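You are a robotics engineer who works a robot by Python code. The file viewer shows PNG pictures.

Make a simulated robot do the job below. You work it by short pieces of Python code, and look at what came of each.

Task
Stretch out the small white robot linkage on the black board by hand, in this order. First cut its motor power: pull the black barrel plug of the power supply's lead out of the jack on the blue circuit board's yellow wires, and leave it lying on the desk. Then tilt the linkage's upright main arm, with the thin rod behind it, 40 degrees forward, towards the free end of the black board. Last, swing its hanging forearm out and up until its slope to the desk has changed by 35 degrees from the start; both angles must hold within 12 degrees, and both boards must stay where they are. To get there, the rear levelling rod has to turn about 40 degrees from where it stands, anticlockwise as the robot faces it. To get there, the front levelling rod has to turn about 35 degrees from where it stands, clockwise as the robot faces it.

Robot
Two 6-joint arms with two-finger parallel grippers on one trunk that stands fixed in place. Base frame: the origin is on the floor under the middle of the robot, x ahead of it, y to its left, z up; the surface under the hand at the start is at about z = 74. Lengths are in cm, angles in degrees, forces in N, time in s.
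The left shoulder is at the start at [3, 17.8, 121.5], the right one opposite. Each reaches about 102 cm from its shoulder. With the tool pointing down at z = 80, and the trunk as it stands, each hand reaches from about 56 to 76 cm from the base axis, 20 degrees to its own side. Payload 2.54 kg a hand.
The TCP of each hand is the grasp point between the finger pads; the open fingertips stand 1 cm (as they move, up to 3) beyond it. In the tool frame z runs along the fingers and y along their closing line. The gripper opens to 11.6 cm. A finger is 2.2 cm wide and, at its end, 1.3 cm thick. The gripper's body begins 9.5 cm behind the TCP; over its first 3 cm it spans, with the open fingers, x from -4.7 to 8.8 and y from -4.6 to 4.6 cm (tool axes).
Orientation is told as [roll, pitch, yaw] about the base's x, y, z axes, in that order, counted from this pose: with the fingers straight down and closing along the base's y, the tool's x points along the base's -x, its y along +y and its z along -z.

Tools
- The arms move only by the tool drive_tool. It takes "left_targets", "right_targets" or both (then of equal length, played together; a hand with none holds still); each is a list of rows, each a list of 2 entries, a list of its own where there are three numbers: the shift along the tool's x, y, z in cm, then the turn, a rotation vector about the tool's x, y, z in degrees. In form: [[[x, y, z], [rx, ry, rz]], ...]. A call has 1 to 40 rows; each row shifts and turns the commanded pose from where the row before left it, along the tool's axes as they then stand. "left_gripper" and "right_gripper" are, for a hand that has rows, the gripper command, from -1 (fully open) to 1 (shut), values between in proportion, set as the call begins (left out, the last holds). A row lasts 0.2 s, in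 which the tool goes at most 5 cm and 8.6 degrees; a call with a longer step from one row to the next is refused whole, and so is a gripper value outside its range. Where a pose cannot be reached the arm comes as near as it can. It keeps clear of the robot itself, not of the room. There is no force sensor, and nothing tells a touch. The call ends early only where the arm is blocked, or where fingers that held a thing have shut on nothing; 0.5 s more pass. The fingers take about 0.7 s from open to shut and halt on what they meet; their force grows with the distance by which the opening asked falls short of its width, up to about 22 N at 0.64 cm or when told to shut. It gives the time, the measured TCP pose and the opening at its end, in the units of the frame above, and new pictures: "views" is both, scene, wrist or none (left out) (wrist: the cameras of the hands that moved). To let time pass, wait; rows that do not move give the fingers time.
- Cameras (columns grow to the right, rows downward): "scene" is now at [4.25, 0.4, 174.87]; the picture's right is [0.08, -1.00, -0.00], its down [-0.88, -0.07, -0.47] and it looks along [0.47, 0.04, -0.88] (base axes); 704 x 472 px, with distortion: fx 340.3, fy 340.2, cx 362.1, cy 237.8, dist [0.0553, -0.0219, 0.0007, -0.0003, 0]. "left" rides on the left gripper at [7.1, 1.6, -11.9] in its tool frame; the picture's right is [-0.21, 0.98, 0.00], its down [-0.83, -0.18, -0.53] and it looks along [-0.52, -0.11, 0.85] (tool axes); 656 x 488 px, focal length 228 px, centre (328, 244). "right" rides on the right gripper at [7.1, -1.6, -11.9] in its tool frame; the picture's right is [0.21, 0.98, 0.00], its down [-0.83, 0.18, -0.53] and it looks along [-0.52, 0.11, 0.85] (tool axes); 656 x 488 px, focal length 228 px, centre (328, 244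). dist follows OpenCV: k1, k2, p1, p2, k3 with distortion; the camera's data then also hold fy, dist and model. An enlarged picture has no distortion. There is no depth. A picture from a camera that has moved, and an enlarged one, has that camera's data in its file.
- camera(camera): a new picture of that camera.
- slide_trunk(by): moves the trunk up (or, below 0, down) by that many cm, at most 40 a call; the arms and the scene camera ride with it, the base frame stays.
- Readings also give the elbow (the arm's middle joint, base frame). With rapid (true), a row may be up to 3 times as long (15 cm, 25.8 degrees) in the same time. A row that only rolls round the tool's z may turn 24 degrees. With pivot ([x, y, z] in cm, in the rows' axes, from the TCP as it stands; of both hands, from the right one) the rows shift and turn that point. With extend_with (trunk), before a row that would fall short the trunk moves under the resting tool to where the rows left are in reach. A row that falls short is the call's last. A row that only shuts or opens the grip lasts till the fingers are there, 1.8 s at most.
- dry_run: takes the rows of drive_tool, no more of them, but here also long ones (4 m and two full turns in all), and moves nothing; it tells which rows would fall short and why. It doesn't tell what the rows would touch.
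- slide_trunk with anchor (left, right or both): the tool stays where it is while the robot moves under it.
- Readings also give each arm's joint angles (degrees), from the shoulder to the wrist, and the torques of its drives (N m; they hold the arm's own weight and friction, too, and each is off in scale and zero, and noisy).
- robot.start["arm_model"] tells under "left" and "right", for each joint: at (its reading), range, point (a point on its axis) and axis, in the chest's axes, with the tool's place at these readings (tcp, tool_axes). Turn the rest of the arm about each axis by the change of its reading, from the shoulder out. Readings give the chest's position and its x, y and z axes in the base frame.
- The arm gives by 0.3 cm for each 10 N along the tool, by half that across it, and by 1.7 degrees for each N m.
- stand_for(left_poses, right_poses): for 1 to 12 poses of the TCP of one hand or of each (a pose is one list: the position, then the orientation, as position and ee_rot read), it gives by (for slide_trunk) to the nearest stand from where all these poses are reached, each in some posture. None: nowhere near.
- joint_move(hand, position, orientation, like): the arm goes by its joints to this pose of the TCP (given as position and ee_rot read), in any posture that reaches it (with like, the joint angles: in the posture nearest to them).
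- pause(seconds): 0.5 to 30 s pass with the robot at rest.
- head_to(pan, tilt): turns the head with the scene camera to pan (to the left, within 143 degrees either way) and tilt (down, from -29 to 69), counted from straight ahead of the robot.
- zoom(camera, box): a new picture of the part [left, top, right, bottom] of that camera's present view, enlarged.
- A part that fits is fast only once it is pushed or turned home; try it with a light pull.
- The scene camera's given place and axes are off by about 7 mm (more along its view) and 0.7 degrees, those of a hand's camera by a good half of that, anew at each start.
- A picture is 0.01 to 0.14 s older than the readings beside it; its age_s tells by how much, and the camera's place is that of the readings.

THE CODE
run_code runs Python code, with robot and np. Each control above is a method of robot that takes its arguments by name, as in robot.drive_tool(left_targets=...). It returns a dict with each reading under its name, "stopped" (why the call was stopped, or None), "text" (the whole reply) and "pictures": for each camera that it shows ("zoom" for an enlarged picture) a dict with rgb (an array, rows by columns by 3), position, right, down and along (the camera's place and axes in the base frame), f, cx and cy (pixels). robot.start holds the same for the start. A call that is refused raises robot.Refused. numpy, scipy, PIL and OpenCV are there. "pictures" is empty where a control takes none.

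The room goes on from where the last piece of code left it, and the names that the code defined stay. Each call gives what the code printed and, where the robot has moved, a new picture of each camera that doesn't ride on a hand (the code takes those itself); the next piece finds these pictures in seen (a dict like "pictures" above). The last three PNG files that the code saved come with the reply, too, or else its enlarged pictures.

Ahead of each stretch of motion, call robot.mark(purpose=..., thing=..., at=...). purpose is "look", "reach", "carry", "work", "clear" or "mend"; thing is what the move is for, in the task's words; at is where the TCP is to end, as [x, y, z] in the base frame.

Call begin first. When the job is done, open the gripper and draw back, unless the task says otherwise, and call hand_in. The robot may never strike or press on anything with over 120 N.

Request:
begin()

```text
The code runs in /workdir/runs/start0.
time: 0.0
left_position: [49.74, 8.87, 111.7]
left_ee_rot: [0.1, 0.0, 0.0]
left_opening: 11.58
left_joint angles: [-10.9, 17.3, 0.0, 125.2, -0.1, 89.9, 10.9]
left_joint torques: [0.56, -17.0, 0.81, -9.63, 0.06, 0.0, -0.06]
left_elbow: [13.32, 15.77, 155.4]
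right_position: [47.22, -36.67, 113.46]
right_ee_rot: [0.1, 0.1, 0.0]
right_opening: 11.61
right_joint angles: [23.1, 16.5, 0.0, 121.8, 0.0, 89.9, -23.1]
right_joint torques: [0.49, -15.02, 0.33, -11.13, 0.11, 0.21, 0.08]
right_elbow: [12.18, -21.69, 155.68]
trunk travel left (down, up): [-26.3, 27.7]
chest position: [0.3, -0.03, 121.38]
chest axes: [[1.0, -0.0002, -0.0026], [0.0002, 1.0, 0.0007], [0.0026, -0.0007, 1.0]]
head pan, tilt: [4.4, 62.0]
at 0 s; pictures: scene
```

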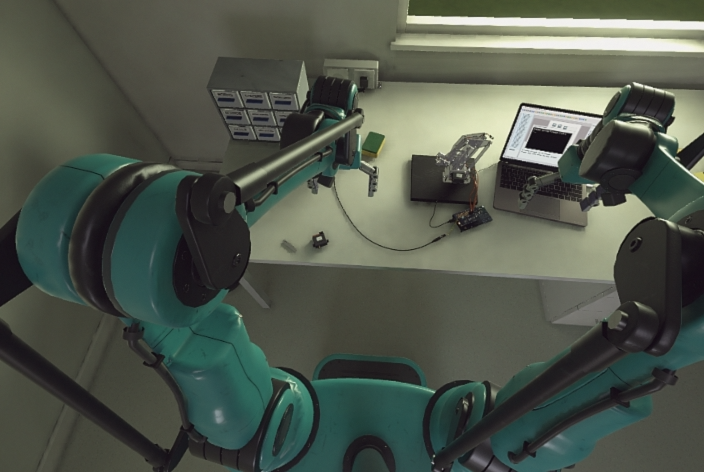

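```python
from PIL import Image
import json
def save(p,name,scale=1):
    im=Image.fromarray(p['rgb'] if isinstance(p,dict) else p)
    if scale!=1: im=im.resize((int(im.width*scale),int(im.height*scale)),Image.LANCZOS)
    im.save(name)
print(robot.start.keys())
print(robot.start['arm_model'])
z1=robot.zoom(camera='scene',box=[390,115,520,255])
print(z1['text'])
p=z1['pictures']['zoom'];print({k:(v if k!='rgb' else v.shape) for k,v in p.items()})
save(p,'z1.png')
for c in ['left','right']:
    r=robot.camera(camera=c); save(r['pictures'][c],c+'.png');globals()['c0'+c]=r['pictures'][c]
    print({k:(v if k!='rgb' else v.shape) for k,v in r['pictures'][c].items()})
```

```text
dict_keys(['stopped', 'text', 'time', 'left_position', 'left_ee_rot', 'left_opening', 'left_joint angles', 'left_joint torques', 'left_elbow', 'right_position', 'right_ee_rot', 'right_opening', 'right_joint angles', 'right_joint torques', 'right_elbow', 'trunk travel left (down, up)', 'chest position', 'chest axes', 'head pan, tilt', 'pictures', 'arm_model'])
{'left': {'at': [-10.87, 17.31, 0.0, 125.21, -0.09, 89.86, 10.89], 'range': [[-129.0, 129.0], [-52.0, 84.0], [0.0, 0.0], [28.0, 167.0], [-164.0, 164.0], [-115.0, 115.0], [-172.0, 172.0]], 'point': [[2.73, 17.89, -16.25], [2.69, 17.9, 0.13], [5.76, 17.31, 10.26], [12.93, 15.94, 33.91], [39.17, 10.9, 15.16], [48.99, 9.01, 15.19], [49.03, 9.02, 8.69]], 'axis': [[-0.0026, 0.0007, 1.0], [0.0, 0.0, 0.0], [0.0, 0.0, 0.0], [0.0, 0.0, 0.0], [-0.9821, 0.1886, -0.0026], [0.1886, 0.9821, 0.0014], [-0.0052, -0.0004, 1.0]], 'slides': [False, False, False, False, False, False, False], 'tcp': [49.12, 9.02, -9.31], 'tool_axes': [[-1.0, -0.0003, -0.0052], [-0.0003, 1.0, 0.0004], [0.0052, 0.0004, -1.0]]}, 'right': {'at': [23.14, 16.52, 0.0, 121.78, 0.03, 89.91,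 -23.13], 'range': [[-129.0, 129.0], [-52.0, 84.0], [0.0, 0.0], [28.0, 167.0], [-164.0, 164.0], [-115.0, 115.0], [-172.0, 172.0]], 'point': [[2.73, -17.74, -16.22], [2.69, -17.73, 0.15], [5.44, -18.9, 10.33], [11.85, -21.65, 34.08], [37.4, -32.57, 16.96], [46.6, -36.5, 16.99], [46.63, -36.51, 10.49]], 'axis': [[0.0026, -0.0007, -1.0], [0.0, 0.0, 0.0], [0.0, 0.0, 0.0], [0.0, 0.0, 0.0], [0.9195, -0.3931, 0.0026], [0.3931, 0.9195, 0.0009], [0.0042, -0.0008, -1.0]], 'slides': [False, False, False, False, False, False, False], 'tcp': [46.7, -36.52, -7.51], 'tool_axes': [[-1.0, 0.0003, -0.0042], [0.0003, 1.0, -0.0008], [0.0042, -0.0008, -1.0]]}}
3.40 times; it has an f, cx and cy of its own
{'position': array([  4.25,   0.4 , 174.87]), 'right': array([ 7.590e-02, -9.971e-01, -9.000e-04]), 'down': array([-0.8815, -0.0667, -0.4674]), 'along': array([ 0.466 ,  0.0363, -0.884 ]), 'f': 1157.4, 'cx': 39.1, 'cy': 414.9, 'age_s': 0.046, 'rgb': (474, 704, 3)}
{'position': array([ 42.71,  10.38, 123.57]), 'right': array([0.215 , 0.9766, 0.0033]), 'down': array([ 0.8253, -0.1835,  0.5341]), 'along': array([ 0.5222, -0.1121, -0.8454]), 'f': 227.5, 'cx': 328.0, 'cy': 244.0, 'age_s': 0.024, 'rgb': (488, 656, 3)}
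{'position': array([ 40.15, -38.27, 125.29]), 'right': array([-0.2136,  0.9769,  0.0014]), 'down': array([0.8266, 0.1799, 0.5333]), 'along': array([ 0.5208,  0.115 , -0.8459]), 'f': 227.5, 'cx': 328.0, 'cy': 244.0, 'age_s': 0.053, 'rgb': (488, 656, 3)}
at 0 s; pictures: z1.png, left.png, right.png
```

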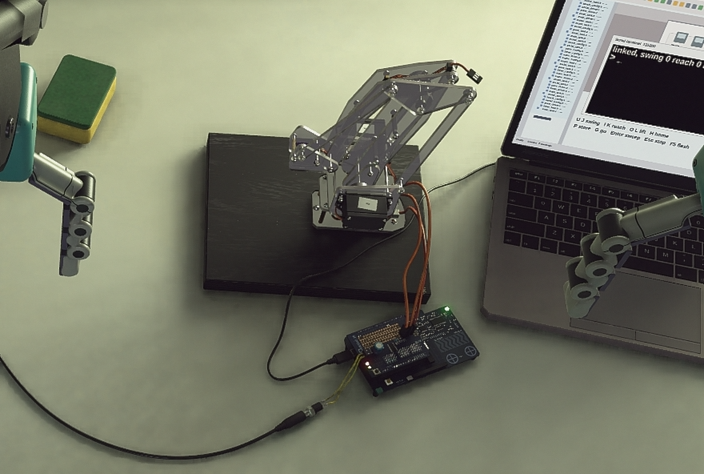

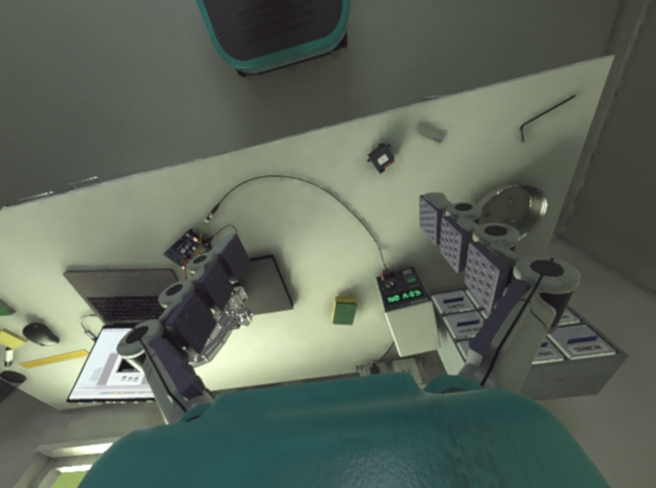

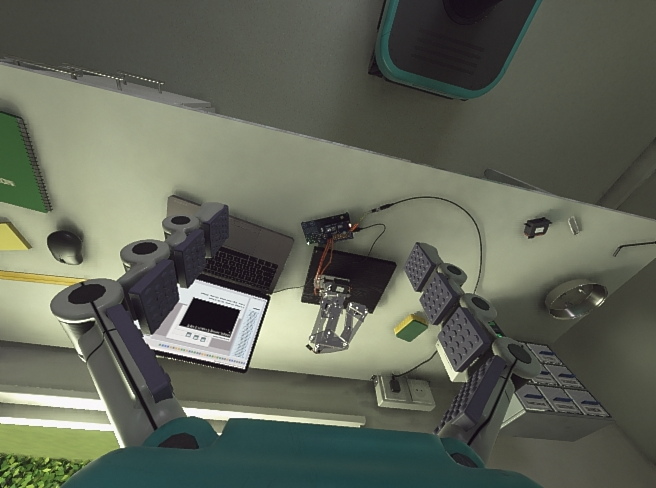

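```python
def zoom(cam,box,name):
    r=robot.zoom(camera=cam,box=box); p=r['pictures']['zoom']; save(p,name); 
    print(name,r['text'],p['rgb'].shape,p['f'],p['cx'],p['cy']); return p
zs1=zoom('scene',[425,125,505,195],'a.png')
zs2=zoom('scene',[415,198,500,255],'b.png')
zr1=zoom('right',[295,260,385,360],'c.png')
```

```text
a.png 6.80 times; it has an f, cx and cy of its own (474, 704, 3) 2314.6 -342.2 762.4
b.png 8.33 times; it has an f, cx and cy of its own (474, 704, 3) 2833.0 -437.2 330.8
c.png 4.88 times; it has an f, cx and cy of its own (488, 656, 3) 1110.3 269.4 -78.1
at 0 s; pictures: a.png, b.png, c.png
```

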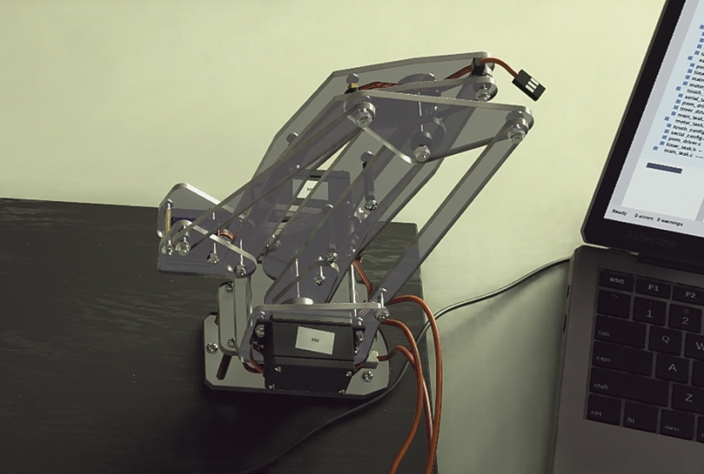

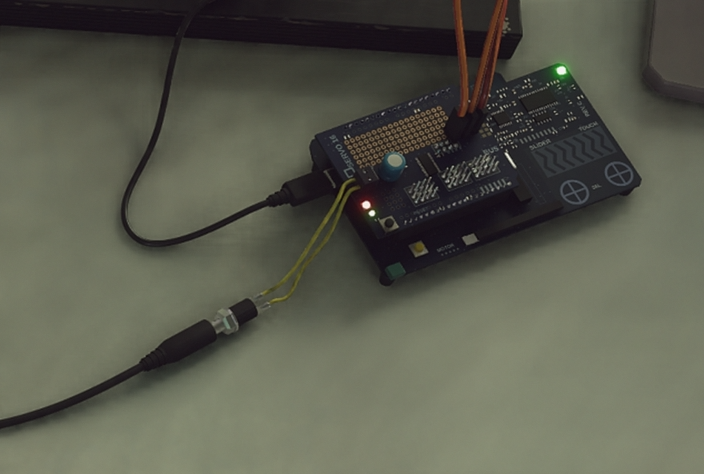

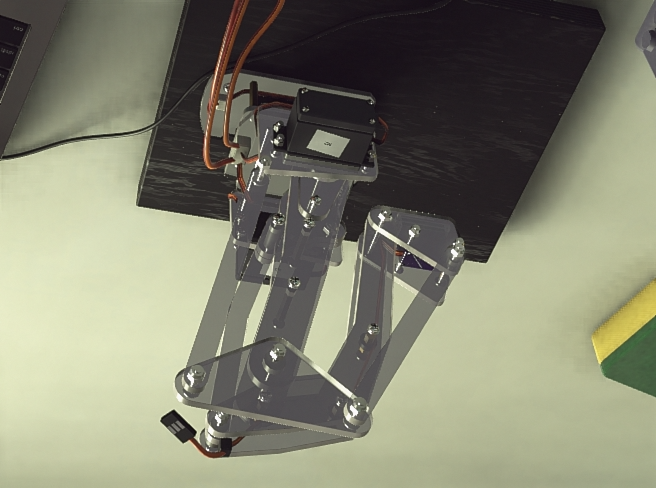

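```python
zr2=zoom('right',[340,180,420,240],'a.png')
zl2=zoom('left',[175,190,255,250],'b.png')
zl1=zoom('left',[170,270,290,380],'c.png')
def ray(p,u,v):
    d=p['along']+p['right']*(u-p['cx'])/p['f']+p['down']*(v-p['cy'])/p['f']
    return np.array(p['position'],float),d/np.linalg.norm(d)
def onz(p,u,v,z):
    o,d=ray(p,u,v); return o+d*(z-o[2])/d[2]
def tri(*obs):
    A=np.zeros((3,3));b=np.zeros(3);R=[]
    for p,u,v in obs:
        o,d=ray(p,u,v);M=np.eye(3)-np.outer(d,d);A+=M;b+=M@o;R.append((o,M))
    X=np.linalg.solve(A,b)
    return X.round(2),[round(float(np.linalg.norm(M@(X-o))),2) for o,M in R]
def proj(p,X):
    d=np.array(X,float)-p['position'];z=d@p['along']
    return np.array([p['cx']+p['f']*(d@p['right'])/z,p['cy']+p['f']*(d@p['down'])/z])
```

```text
a.png 8.13 times; it has an f, cx and cy of its own (488, 656, 3) 1850.6 -94.9 520.5
b.png 8.13 times; it has an f, cx and cy of its own (488, 656, 3) 1850.6 1247.1 439.2
c.png 4.44 times; it has an f, cx and cy of its own (488, 656, 3) 1009.4 762.8 -115.3
at 0 s; pictures: a.png, b.png, c.png
```

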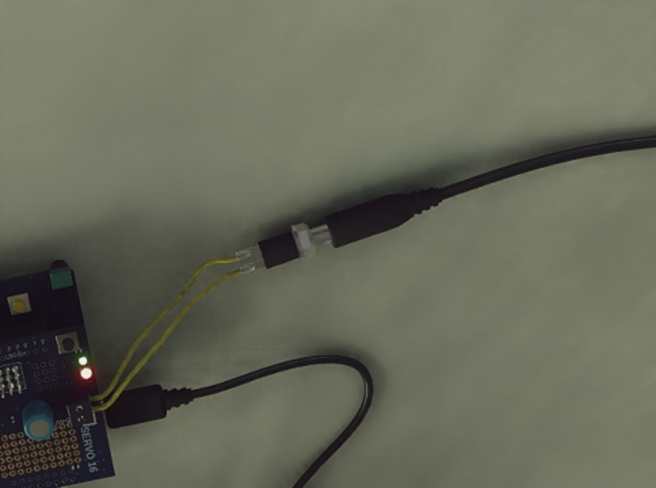

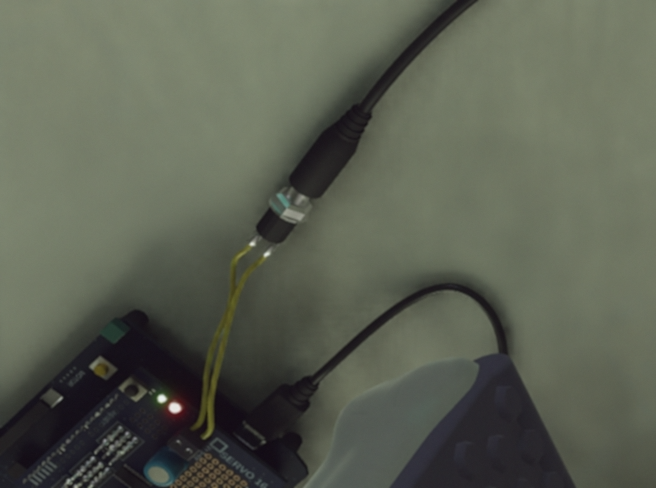

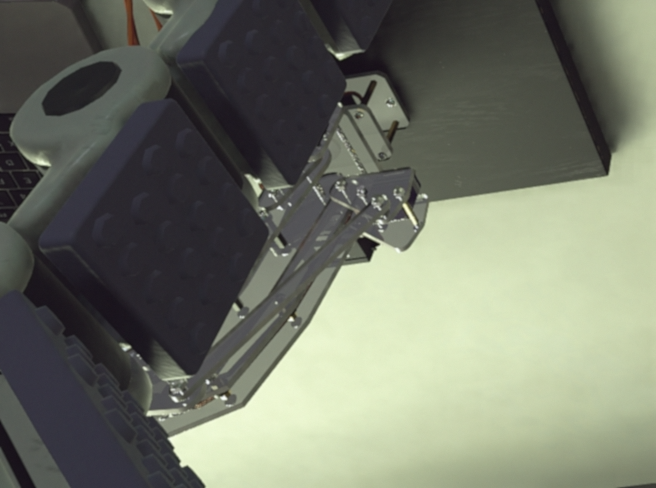

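```python
for n,obs in {
 'nut':[(zs2,226,321),(zr2,302,239),(zl2,289,204)],
 'jackrear':[(zs2,253,307),(zr2,262,255),(zl2,269,236)],
 'plugfront':[(zs2,211,331),(zr2,329,231),(zl2,303,188)],
 'plugrear':[(zs2,142,365),(zr2,440,195),(zl2,365,108)],
 'redled':[(zs2,366,205),(zr2,86,373),(zl2,175,408)],
 'greenled':[(zs2,372,213),(zr2,83,361),(zl2,162,398)],
 'yellowbtn':[(zs2,418,246),(zr2,19,304),(zl2,101,369)],
 }.items():
    print(n,tri(*obs),tri(*obs[1:]),[onz(p,u,v,74.6).round(2) for p,u,v in obs])
for n,obs in {
 'tri_front':[(zs1,364,115),(zr1,357,411)],
 'tri_mid':[(zs1,422,153),(zr1,276,352)],
 'tri_rear':[(zs1,517,130),(zr1,192,377)],
 'rodtop':[(zs1,485,91),(zr1,217,417)],
 'wrist_front':[(zs1,181,246),(zr1,458,247)],
 'wrist_mid':[(zs1,213,258),(zr1,414,230)],
 'wrist_rear':[(zs1,240,270),(zr1,385,214)],
 'rear_low':[(zs1,381,314),(zr1,262,163)],
 'label':[(zs1,315,340),(zr1,328,143)],
 }.items():
    print(n,tri(*obs))
zs0=z1['pictures']['zoom']
for n,obs in {
 'bb_farleft':[(zs0,208,133),(zr1,486,262),(zl1,607,176)],
 'bb_farright':[(zs0,421,146),(zr1,137,205)],
 'bb_nearleft':[(zs0,204,287),(zr1,605,29)],
 }.items():
    print(n,tri(*obs))
zs3=zoom('scene',[448,128,502,166],'a.png')
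zs4=zoom('scene',[432,148,486,188],'b.png')
zr3=zoom('right',[300,300,372,358],'c.png')
```

```text
nut (array([ 59.45, -21.89,  74.22]), [0.31, 0.05, 0.26]) (array([ 59.38, -21.83,  74.02]), [0.09, 0.09]) [array([ 59.56, -21.97,  74.6 ]), array([ 59.25, -22.02,  74.6 ]), array([ 59.09, -21.43,  74.6 ])]
jackrear (array([ 60.19, -22.94,  74.26]), [0.3, 0.07, 0.23]) (array([ 60.14, -22.86,  74.08]), [0.05, 0.05]) [array([ 60.28, -23.07,  74.6 ]), array([ 60.  , -23.01,  74.6 ]), array([ 59.9, -22.5,  74.6])]
plugfront (array([ 59.01, -21.24,  74.24]), [0.27, 0.05, 0.23]) (array([ 58.96, -21.15,  74.07]), [0.07, 0.07]) [array([ 59.06, -21.35,  74.6 ]), array([ 58.84, -21.32,  74.6 ]), array([ 58.71, -20.79,  74.6 ])]
plugrear (array([ 57.21, -18.41,  74.22]), [0.34, 0.03, 0.32]) (array([ 57.15, -18.3 ,  73.99]), [0.13, 0.13]) [array([ 57.31, -18.57,  74.6 ]), array([ 57.08, -18.53,  74.6 ]), array([ 56.84, -17.92,  74.6 ])]
redled (array([ 64.32, -27.37,  75.9 ]), [0.27, 0.03, 0.24]) (array([ 64.25, -27.34,  75.75]), [0.1, 0.1]) [array([ 65.41, -27.87,  74.6 ]), array([ 64.92, -27.08,  74.6 ]), array([ 64.65, -28.21,  74.6 ])]
greenled (array([ 63.93, -27.57,  75.92]), [0.29, 0.03, 0.27]) (array([ 63.85, -27.53,  75.76]), [0.11, 0.11]) [array([ 65.04, -28.09,  74.6 ]), array([ 64.54, -27.28,  74.6 ]), array([ 64.24, -28.41,  74.6 ])]
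yellowbtn (array([ 63.07, -29.68,  74.85]), [0.35, 0.09, 0.27]) (array([ 62.97, -29.68,  74.65]), [0.09, 0.09]) [array([ 63.62, -29.87,  74.6 ]), array([ 63.09, -29.67,  74.6 ]), array([ 62.9 , -29.69,  74.6 ])]
tri_front (array([ 80.76, -25.53,  96.62]), [0.08, 0.08])
tri_mid (array([ 81.23, -28.92,  93.93]), [0.07, 0.07])
tri_rear (array([ 81.08, -32.6 ,  95.86]), [0.06, 0.06])
rodtop (array([ 82.83, -31.17,  96.37]), [0.06, 0.06])
wrist_front (array([ 81.4 , -19.37,  86.25]), [0.08, 0.08])
wrist_mid (array([ 82.14, -21.29,  84.74]), [0.01, 0.01])
wrist_rear (array([ 82.14, -22.8 ,  83.95]), [0.02, 0.02])
rear_low (array([ 80.33, -29.82,  83.46]), [0.01, 0.01])
label (array([ 78.95, -26.64,  82.78]), [0.04, 0.04])
bb_farleft (array([ 93.87, -11.73,  75.07]), [0.09, 0.13, 0.14])
bb_farright (array([ 93.5 , -35.16,  75.31]), [0.05, 0.05])
bb_nearleft (array([ 73.51, -11.4 ,  75.17]), [0.4, 0.4])
a.png 12.52 times; it has an f, cx and cy of its own (474, 704, 3) 4261.5 -1049.3 1364.5
b.png 11.89 times; it has an f, cx and cy of its own (474, 704, 3) 4047.1 -793.1 1062.4
c.png 8.41 times; it has an f, cx and cy of its own (488, 656, 3) 1914.4 260.7 -471.2
at 0 s; pictures: a.png, b.png, c.png
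```

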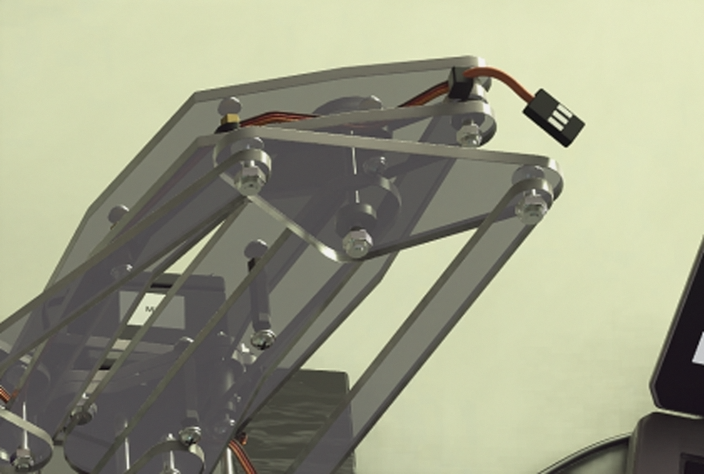

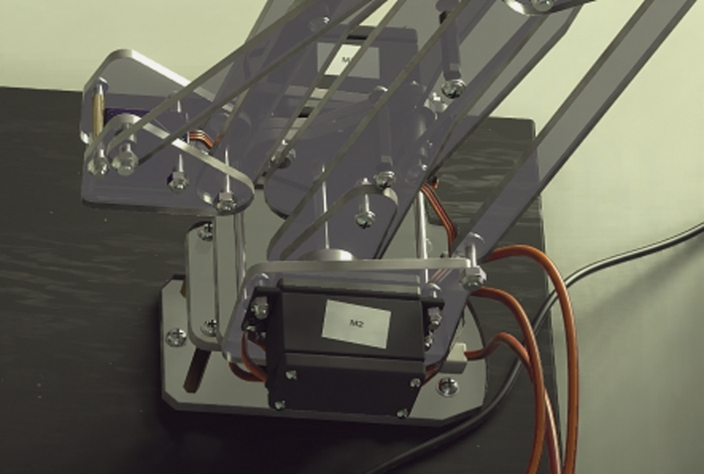

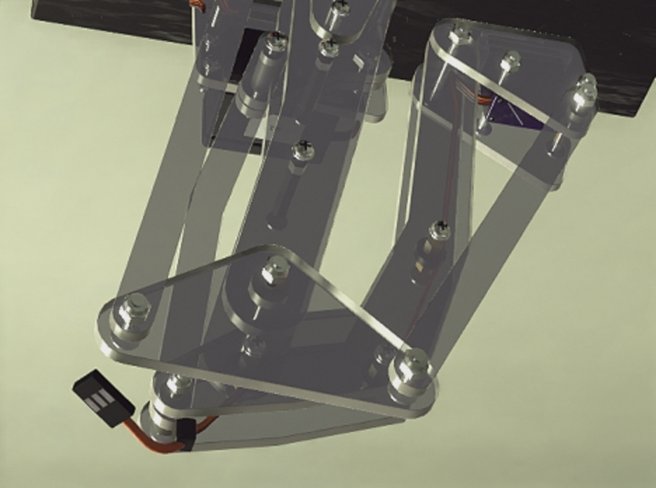

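```python
import cv2
from scipy.spatial.transform import Rotation as Rot
def projN(p,X):
    d=np.asarray(X,float)-p['position'];z=d@p['along']
    return np.stack([p['cx']+p['f']*(d@p['right'])/z,p['cy']+p['f']*(d@p['down'])/z],-1)
def ortho(p,O,eu,ev,ur,vr,res,grid=1,gain=1.0):
    us=np.arange(ur[0],ur[1],1/res);vs=np.arange(vr[1],vr[0],-1/res)
    U,V=np.meshgrid(us,vs);X=np.array(O,float)+U[...,None]*np.array(eu,float)+V[...,None]*np.array(ev,float)
    m=projN(p,X).astype(np.float32)
    im=cv2.remap(p['rgb'],m[...,0],m[...,1],cv2.INTER_CUBIC)
    im=(255*(im/255.)**(1/gain)).astype(np.uint8).copy()
    if grid:
        ov=im.copy()
        for u in np.arange(np.ceil(ur[0]/grid)*grid,ur[1],grid):
            c=int(round((u-ur[0])*res));cv2.line(ov,(c,0),(c,im.shape[0]),(0,255,255),1);cv2.putText(im,'%g'%u,(c+2,12),0,0.4,(255,0,0),1)
        for v in np.arange(np.ceil(vr[0]/grid)*grid,vr[1],grid):
            c=int(round((vr[1]-v)*res));cv2.line(ov,(0,c),(im.shape[1],c),(0,255,255),1);cv2.putText(im,'%g'%v,(2,c-2),0,0.4,(255,0,0),1)
        im=cv2.addWeighted(im,0.8,ov,0.2,0)
    return im
save(ortho(zs0,[0,0,74],[0,-1,0],[1,0,0],(8,48),(50,80),24,2,1.4),'a.png')
zf=zoom('scene',[510,130,640,225],'b.png')
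zf2=zoom('scene',[280,70,410,205],'c.png')
```

```text
b.png 5.05 times; it has an f, cx and cy of its own (474, 704, 3) 1717.7 -700.4 537.4
c.png 3.55 times; it has an f, cx and cy of its own (474, 704, 3) 1208.8 412.2 589.7
at 0 s; pictures: a.png, b.png, c.png
```

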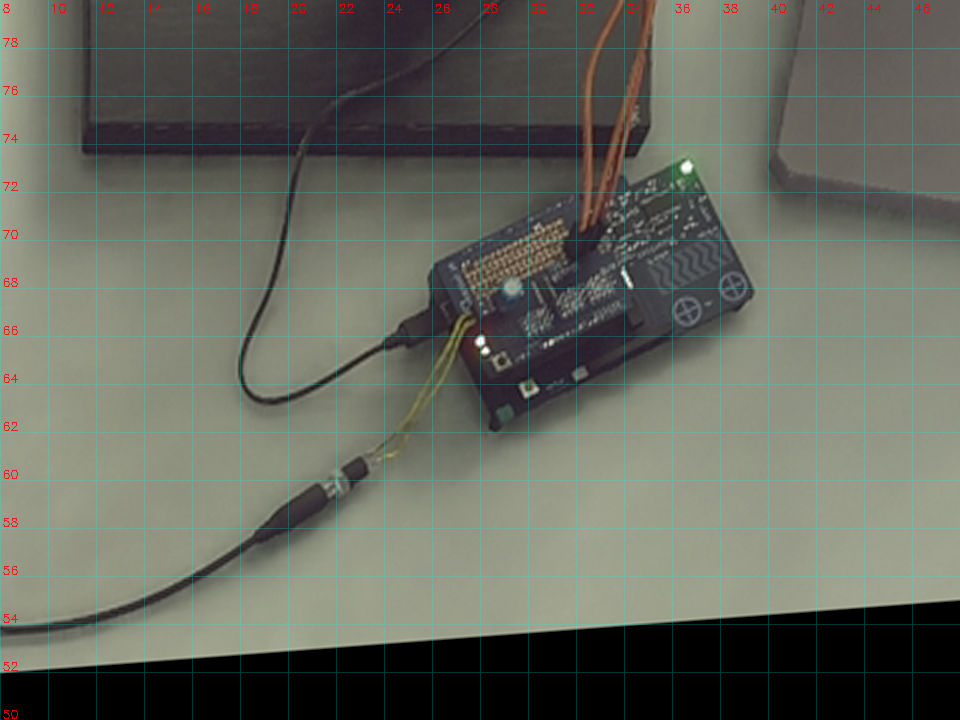

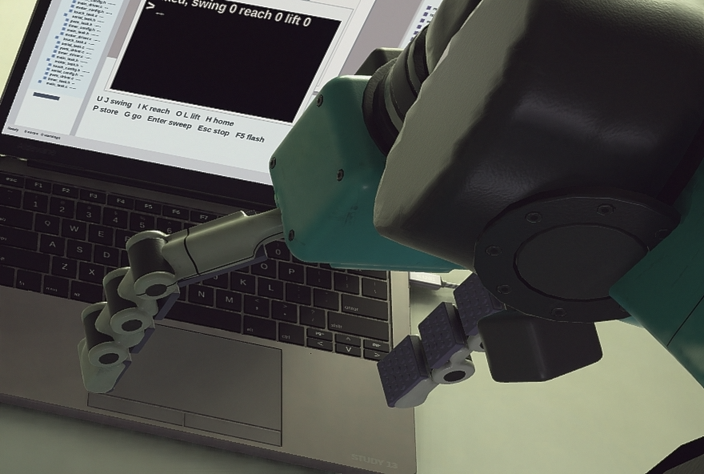

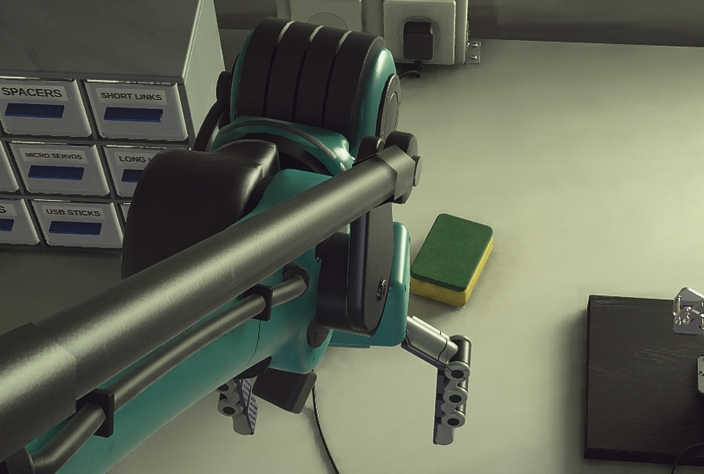

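```python
R0=np.diag([-1.,1,-1])
def Rm(e): return Rot.from_euler('xyz',e,degrees=True).as_matrix()@R0
def eul(R): return Rot.from_matrix(R@R0.T).as_euler('xyz',degrees=True)
def frame(xdir,tilt):
    # xdir horizontal direction of the tool x (camera side); tilt>0: wrist leans towards xdir
    a=np.array([xdir[0],xdir[1],0.]);a/=np.linalg.norm(a);up=np.array([0,0,1.]);t=np.radians(tilt)
    z=-np.sin(t)*a-np.cos(t)*up;x=np.cos(t)*a-np.sin(t)*up
    return np.stack([x,np.cross(z,x),z],1)
a=np.array([-0.55,0.835,0]);a/=np.linalg.norm(a)
nut=np.array([59.45,-21.89,74.2])
st=robot.start
def pose(r,h): return np.array(r[h+'_position'],float),Rm(r[h+'_ee_rot'])
def row(P0,R0_,P1,R1): return [(R0_.T@(P1-P0)).tolist(),Rot.from_matrix(R0_.T@R1).as_rotvec(degrees=True).tolist()]
def test(h,P,R):
    P0,Ra=pose(st,h)
    r=robot.dry_run(**{h+'_targets':[row(P0,Ra,P,R)]})
    s=robot.stand_for(**{h+'_poses':[list(P)+list(eul(R))]})
    print(h,P.round(1),eul(R).round(1),'|',r['text'],'|',s['text'])
for t in [20,30,40]:
    R=frame(a,t);test('left',nut+2*a-2.5*R[:,2],R)
for t in [0,10,20,30]:
    R=frame(-a,t);test('right',nut-0.7*a-2.5*R[:,2],R)
for t in [0,-15,-30]:
    R=frame(a,t);test('right',nut-0.7*a-2.5*R[:,2],R)
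zt=zoom('right',[160,180,480,330],'a.png')
zt2=zoom('left',[170,170,490,320],'b.png')
```

```text
left [ 57.9 -19.5  76.5] [  0.  -20.  -56.6] | every row is in reach | by: 0.0
left [ 57.7 -19.2  76.4] [ -0.  -30.  -56.6] | every row is in reach | by: 0.0
left [ 57.5 -18.9  76.1] [  0.  -40.  -56.6] | left hand would fall short: row 1 (row 1: joint 3 at its end (1 is at the shoulder); short by 11.0 cm and 17.0 degrees; the last pose is in reach with the trunk moved by -5.0 cm; with extend_with the robot looks for a place from which the rows are in reach) | by: -10.0
right [ 59.8 -22.5  76.7] [  0.    0.  123.4] | every row is in reach | by: 0.0
right [ 60.1 -22.8  76.7] [  0.  -10.  123.4] | every row is in reach | by: -10.0
right [ 60.3 -23.2  76.5] [  0.  -20.  123.4] | every row is in reach | by: -20.0
right [ 60.5 -23.5  76.4] [  0.  -30.  123.4] | right hand would fall short: row 1 (row 1: joint 2 at its end (1 is at the shoulder); short by 1.7 cm and 5.0 degrees; the last pose is in reach with the trunk moved by -5.0 cm; with extend_with the robot looks for a place from which the rows are in reach) | by: -20.0
right [ 59.8 -22.5  76.7] [  0.    0.  -56.6] | every row is in reach | by: 0.0
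right [ 60.2 -23.   76.6] [  0.   15.  -56.6] | every row is in reach | by: -10.0
right [ 60.5 -23.5  76.4] [  0.   30.  -56.6] | right hand would fall short: row 1 (row 1: joint 2 at its end (1 is at the shoulder); short by 2.1 cm and 3.0 degrees; the last pose is in reach with the trunk moved by -5.0 cm; with extend_with the robot looks for a place from which the rows are in reach) | by: -20.0
a.png 2.05 times; it has an f, cx and cy of its own (488, 656, 3) 466.4 344.4 221.4
b.png 2.05 times; it has an f, cx and cy of its own (488, 656, 3) 466.4 323.9 241.9
at 0 s; pictures: scene, a.png, b.png
```

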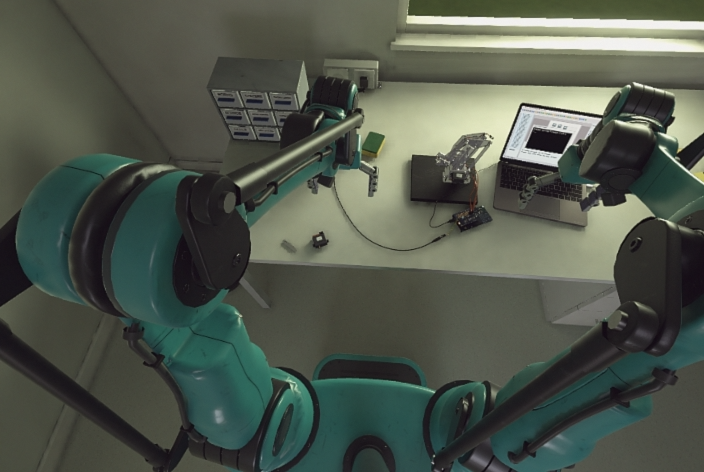

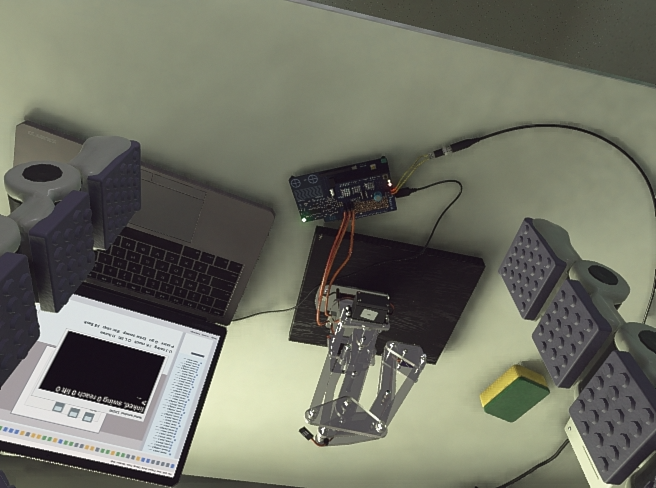

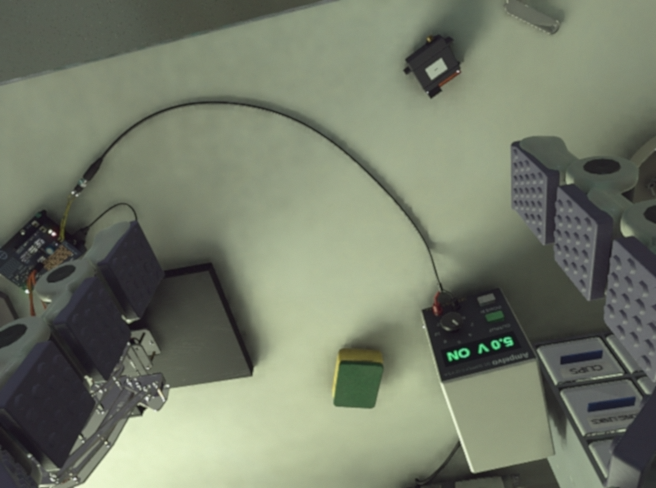

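```python
def toolcam(p,r,h):
    P,R=pose(r,h);q=dict(p);q['position']=R.T@(p['position']-P)
    for k in['right','down','along']:q[k]=R.T@p[k]
    return q
def onplane(p,u,v,ax,val):
    o,d=ray(p,u,v);return (o+d*(val-o[ax])/d[ax]).round(2)
q=toolcam(zt,st,'right')
for uv in [(523,219),(499,268),(530,322),(557,272)]: print(onplane(q,*uv,1,5.8))
for uv in [(140,143),(141,205),(104,183),(106,249)]: print(onplane(q,*uv,1,-5.8))
zw1=zoom('scene',[450,170,510,220],'a.png')
zw2=zoom('right',[295,230,365,300],'b.png')
for tl,tr in [(30,10),(35,10),(30,15),(25,15),(35,5),(25,5)]:
    Rl=frame(a,tl);Rr=frame(-a,tr)
    Pl=nut+2*a-2.5*Rl[:,2]+[0,0,12];Pr=nut-0.8*a-2.5*Rr[:,2]+[0,0,12]
    r=robot.dry_run(left_targets=[row(*pose(st,'left'),Pl,Rl)],right_targets=[row(*pose(st,'right'),Pr,Rr)])
    print(tl,tr,r['text'])
```

```text
[0.48 5.8  1.04]
[-1.56  5.8   1.01]
[-1.3   5.8  -1.87]
[ 0.53  5.8  -1.77]
[ 1.25 -5.8  -0.39]
[-0.67 -5.8  -0.39]
[ 1.21 -5.8  -2.56]
[-0.56 -5.8  -2.67]
a.png 9.52 times; it has an f, cx and cy of its own (474, 704, 3) 3239.0 -761.9 642.1
b.png 6.97 times; it has an f, cx and cy of its own (488, 656, 3) 1586.2 314.1 97.6
30 10 every row is in reach
35 10 every row is in reach
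30 15 every row is in reach
25 15 every row is in reach
35 5 every row is in reach
25 5 every row is in reach
at 0 s; pictures: scene, a.png, b.png
```

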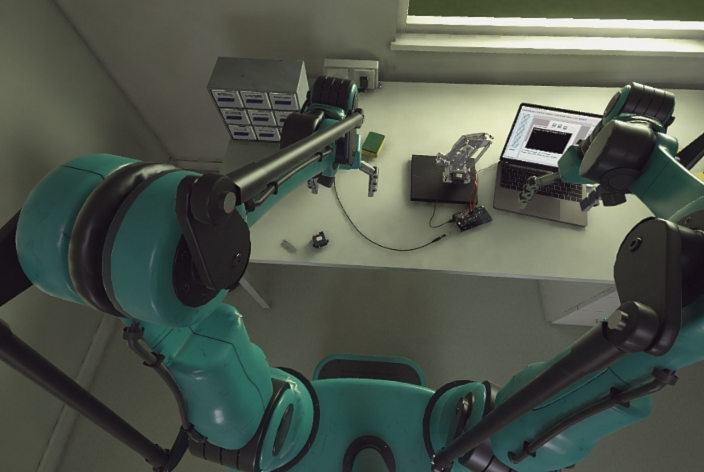

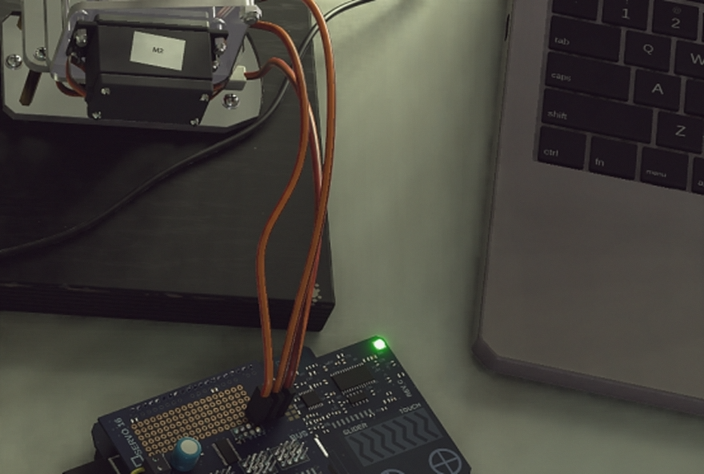

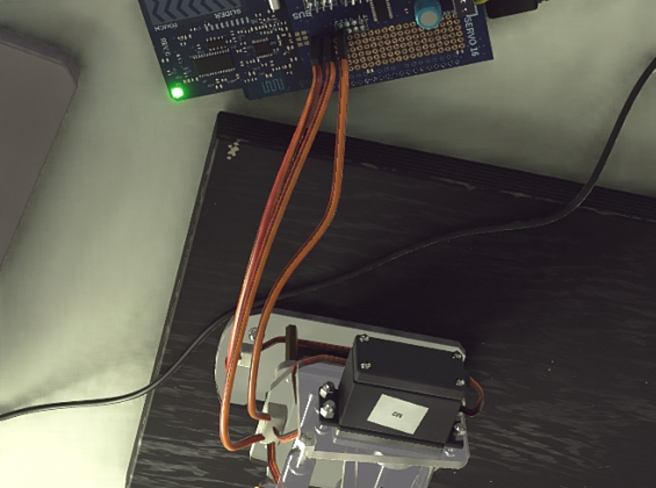

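```python
print(tri((zw1,261,250),(zw2,333,210)),tri((zw1,268,390),(zw2,341,58)))
from scipy.spatial.transform import Slerp
def path(P0,Ra,P1,Rb,n,bulge=(0,0,0)):
    sl=Slerp([0,1],Rot.from_matrix([Ra,Rb]))
    w=np.ones(n)
    if n>=5: w[0]=w[-1]=0.45;w[1]=w[-2]=0.8
    s=np.clip(np.cumsum(w)/w.sum(),0,1)
    return [(P0+(P1-P0)*t+4*t*(1-t)*np.array(bulge,float),sl(t).as_matrix()) for t in s]
def rows(P0,Ra,pts):
    out=[]
    for P,R in pts: out.append(row(P0,Ra,P,R));P0,Ra=P,R
    return out
def nrows(P0,Ra,P1,Rb,v=4.0,w=8.0):
    return int(np.ceil(max(np.linalg.norm(P1-P0)/v,np.degrees(Rot.from_matrix(Ra.T@Rb).magnitude())/w)+1.5))
def show(r):
    for k in ['stopped','time','left_position','left_ee_rot','left_opening','left_joint angles','left_joint torques','right_position','right_ee_rot','right_opening','right_joint angles','right_joint torques','chest position']: print(k,r[k])
def g(op): return float(1-2*op/11.6)
Rl=frame(a,30);Rr=frame(-a,15)
Pl=nut+2.4*a-7.5*Rl[:,2];Pr=nut-1.0*a-7.5*Rr[:,2]
print(Pl,Pr)
robot.mark(purpose='reach',thing='barrel plug (left hand) and its jack (right hand)',at=Pl.round(1).tolist())
st=robot.slide_trunk(by=-10);show(st)
n=max(nrows(*pose(st,'left'),Pl,Rl),nrows(*pose(st,'right'),Pr,Rr))
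L=rows(*pose(st,'left'),path(*pose(st,'left'),Pl,Rl,n,(0,0,1.5)))
Rw=rows(*pose(st,'right'),path(*pose(st,'right'),Pr,Rr,n,(0,0,1.5)))
d=robot.dry_run(left_targets=L,right_targets=Rw);print(n,d['text'])
if 'every row is in reach' in d['text']:
    st=robot.drive_tool(left_targets=L,right_targets=Rw,left_gripper=g(3.0),right_gripper=g(3.0),views='wrist');show(st)
    pl1=st['pictures']['left'];pr1=st['pictures']['right'];st1=st
    save(pl1,'a.png');save(pr1,'b.png')
```

```text
(array([ 72.35, -30.5 ,  80.29]), [0.06, 0.06]) (array([ 67.96, -31.17,  77.7 ]), [0.27, 0.27])
[ 56.06703481 -16.75404376  80.69519053] [ 61.06785103 -24.34619202  81.4444437 ]
stopped None
time 1.9
left_position [49.78, 8.82, 101.78]
left_ee_rot [0.1, 0.1, 0.0]
left_opening 11.58
left_joint angles [-10.9, 17.3, 0.0, 125.0, -0.1, 89.9, 10.9]
left_joint torques [0.16, -16.61, 0.64, -9.63, 0.07, -0.04, -0.01]
right_position [47.35, -36.66, 103.41]
right_ee_rot [0.2, 0.1, 0.0]
right_opening 11.61
right_joint angles [23.1, 16.6, 0.0, 121.7, 0.0, 90.0, -23.1]
right_joint torques [0.68, -14.69, 0.34, -10.98, 0.11, 0.16, 0.06]
chest position [0.37, -0.04, 111.35]
17 every row is in reach
stopped None
time 6.5
left_position [56.15, -16.64, 80.74]
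left_ee_rot [0.2, -30.0, -56.5]
left_opening 2.95
left_joint angles [-27.7, 54.2, 0.0, 156.2, 15.4, 63.8, -32.4]
left_joint torques [0.8, -24.41, 0.54, -6.12, 0.52, -0.77, -0.06]
right_position [60.76, -24.44, 81.6]
right_ee_rot [0.1, -15.1, 123.5]
right_opening 2.99
right_joint angles [10.9, 58.8, 0.0, 137.9, 10.8, 100.4, -133.4]
right_joint torques [0.43, -24.98, 0.37, -9.47, 0.47, 0.48, 0.09]
chest position [0.29, -0.12, 111.36]
at 7 s; pictures: scene, a.png, b.png
```

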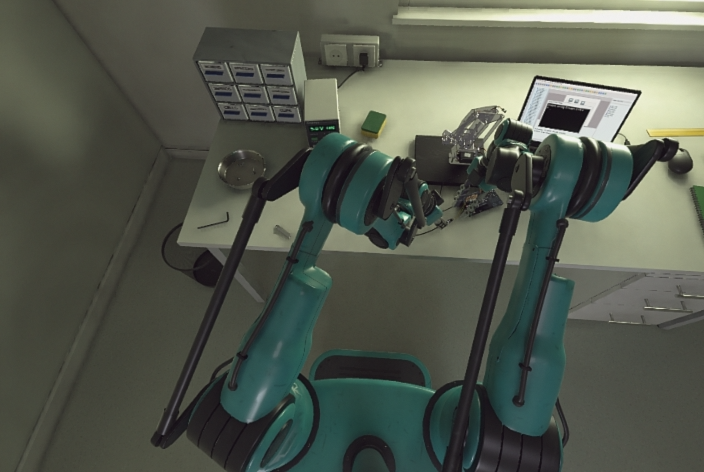

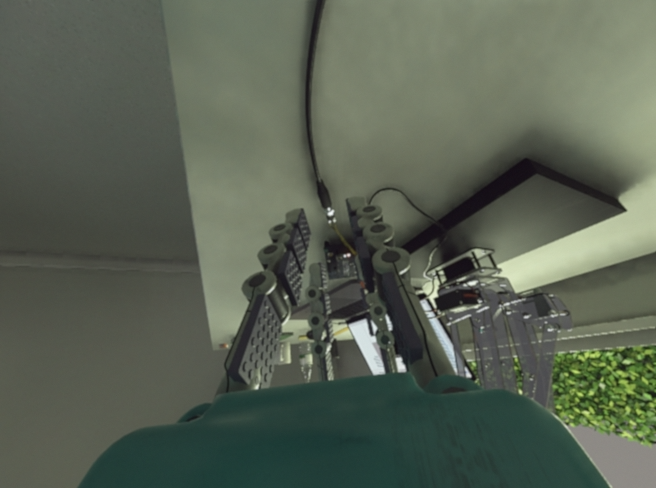

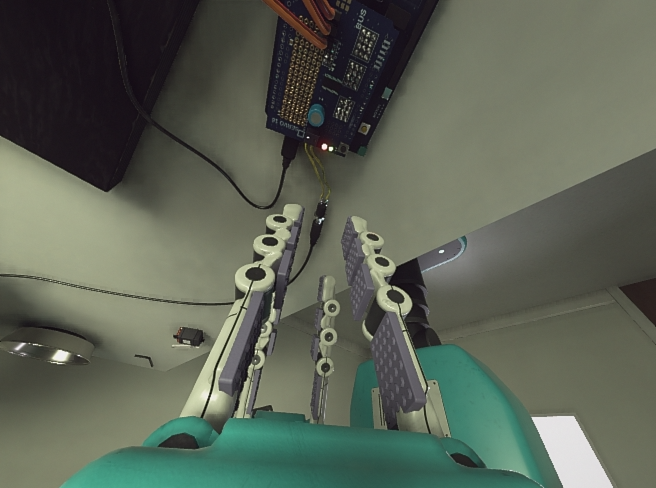

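```python
zl3=zoom('left',[270,160,390,260],'a.png')
zr4=zoom('right',[255,185,385,305],'b.png')
zl4=zoom('left',[410,235,590,420],'c.png')
```

```text
a.png 4.88 times; it has an f, cx and cy of its own (488, 656, 3) 1110.3 318.2 409.9
b.png 4.07 times; it has an f, cx and cy of its own (488, 656, 3) 925.3 360.5 239.9
c.png 2.64 times; it has an f, cx and cy of its own (488, 656, 3) 600.2 -125.7 23.7
at 7 s; pictures: a.png, b.png, c.png
```

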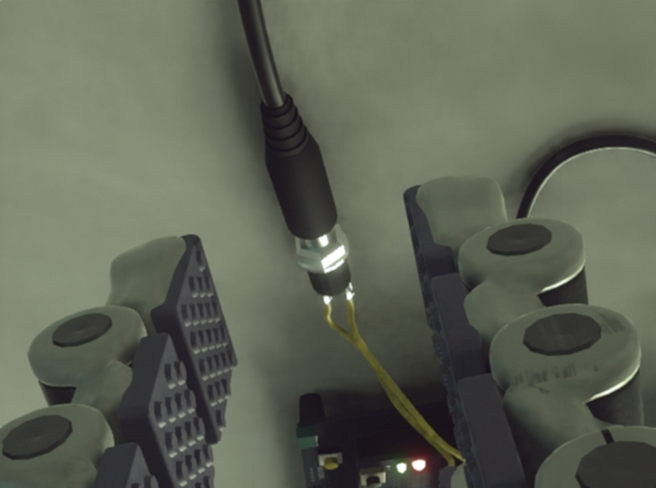

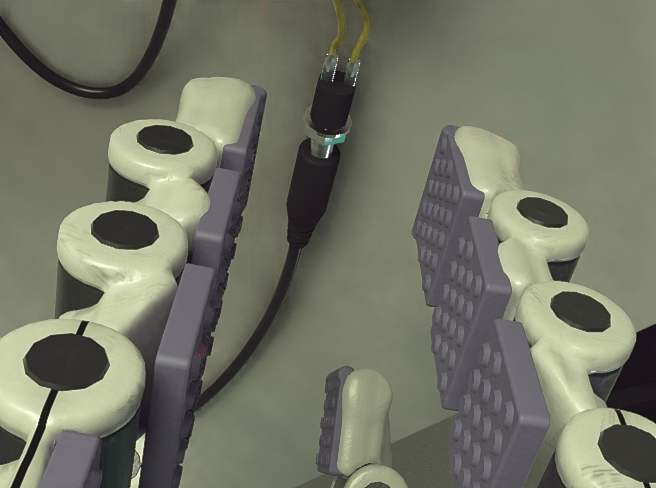

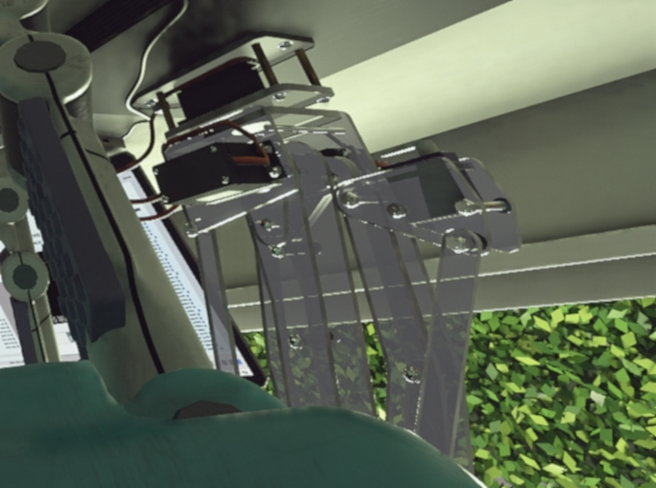

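```python
for n,obs in {
 'nut':[(zl3,322,254),(zr4,328,125)],
 'jackrear':[(zl3,332,283),(zr4,337,86)],
 'plugfront':[(zl3,313,224),(zr4,319,155)],
 'plugrear':[(zl3,275,103),(zr4,297,243)],
 'pin1':[(zl3,328,303),(zr4,355,60)],
 'pin2':[(zl3,350,298),(zr4,332,55)],
 'red':[(zl3,419,464),(pr1,324.5,146.7)],
 }.items():
    print(n,tri(*obs))
print('red all',tri((zl3,419,464),(pr1,324.5,146.7),(zr2,86,373),(zl2,175,408)))
ql=toolcam(zl3,st,'left');qr=toolcam(zr4,st,'right')
print('L x=1',onplane(ql,198,236,0,1.0),onplane(ql,404,190,0,1.0),' x=-1',onplane(ql,237,364,0,-1.0))
print('R x=1',onplane(qr,266,88,0,1.0),onplane(qr,443,127,0,1.0),' x=-1',onplane(qr,413,232,0,-1.0))
for z in [2,2.5,3.0]:
    print(z,'L',onplane(ql,198,236,2,z),onplane(ql,404,190,2,z),onplane(ql,237,364,2,z))
    print(z,'R',onplane(qr,266,88,2,z),onplane(qr,443,127,2,z),onplane(qr,413,232,2,z))
P,R=pose(st,'left')
for obs in [[(zl3,237,364),(zr4,340,367)],[(zl3,198,236),(zr4,327,375)]]:
    X,e=tri(*obs);print(X,e,R.T@(X-P))
zs5=zoom('scene',[405,180,505,250],'a.png')
zr5=zoom('right',[290,180,350,260],'b.png')
zr6=zoom('right',[230,255,370,395],'c.png')
```

```text
nut (array([ 58.88, -21.13,  75.03]), [0.11, 0.11])
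jackrear (array([ 59.49, -22.04,  74.98]), [0.11, 0.11])
plugfront (array([ 58.37, -20.31,  75.02]), [0.13, 0.13])
plugrear (array([ 56.62, -17.64,  74.99]), [0.15, 0.15])
pin1 (array([ 59.71, -22.79,  74.93]), [0.09, 0.09])
pin2 (array([ 60.12, -22.52,  74.92]), [0.11, 0.11])
red (array([ 63.54, -26.53,  76.51]), [0.1, 0.1])
red all (array([ 63.81, -26.95,  76.43]), [0.17, 0.49, 0.58, 0.15])
L x=1 [ 1.   -1.62  2.96] [1.   1.43 3.09]  x=-1 [-1.   -1.53  2.59]
R x=1 [ 1.   -1.82  1.95] [1.   1.1  1.81]  x=-1 [-1.    1.09  1.73]
2 L [ 1.38 -1.42  2.  ] [1.43 1.44 2.  ] [-0.68 -1.41  2.  ]
2 R [ 0.98 -1.82  2.  ] [0.92 1.14 2.  ] [-1.16  1.15  2.  ]
2.5 L [ 1.18 -1.52  2.5 ] [1.23 1.44 2.5 ] [-0.95 -1.51  2.5 ]
2.5 R [ 0.76 -1.83  2.5 ] [0.7  1.24 2.5 ] [-1.46  1.24  2.5 ]
3.0 L [ 0.98 -1.63  3.  ] [1.04 1.43 3.  ] [-1.22 -1.61  3.  ]
3.0 R [ 0.54 -1.84  3.  ] [0.48 1.33 3.  ] [-1.75  1.34  3.  ]
[ 56.02 -18.94  79.17] [0.07, 0.07] [-0.81384361 -1.38582012  2.27792914]
[ 55.   -17.37  78.16] [0.09, 0.09] [ 1.31250876 -1.36962836  2.21658271]
a.png 6.78 times; it has an f, cx and cy of its own (474, 704, 3) 2306.7 -273.2 390.9
b.png 6.10 times; it has an f, cx and cy of its own (488, 656, 3) 1387.9 376.8 390.4
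c.png 3.49 times; it has an f, cx and cy of its own (488, 656, 3) 793.1 425.6 -38.3
at 7 s; pictures: a.png, b.png, c.png
```

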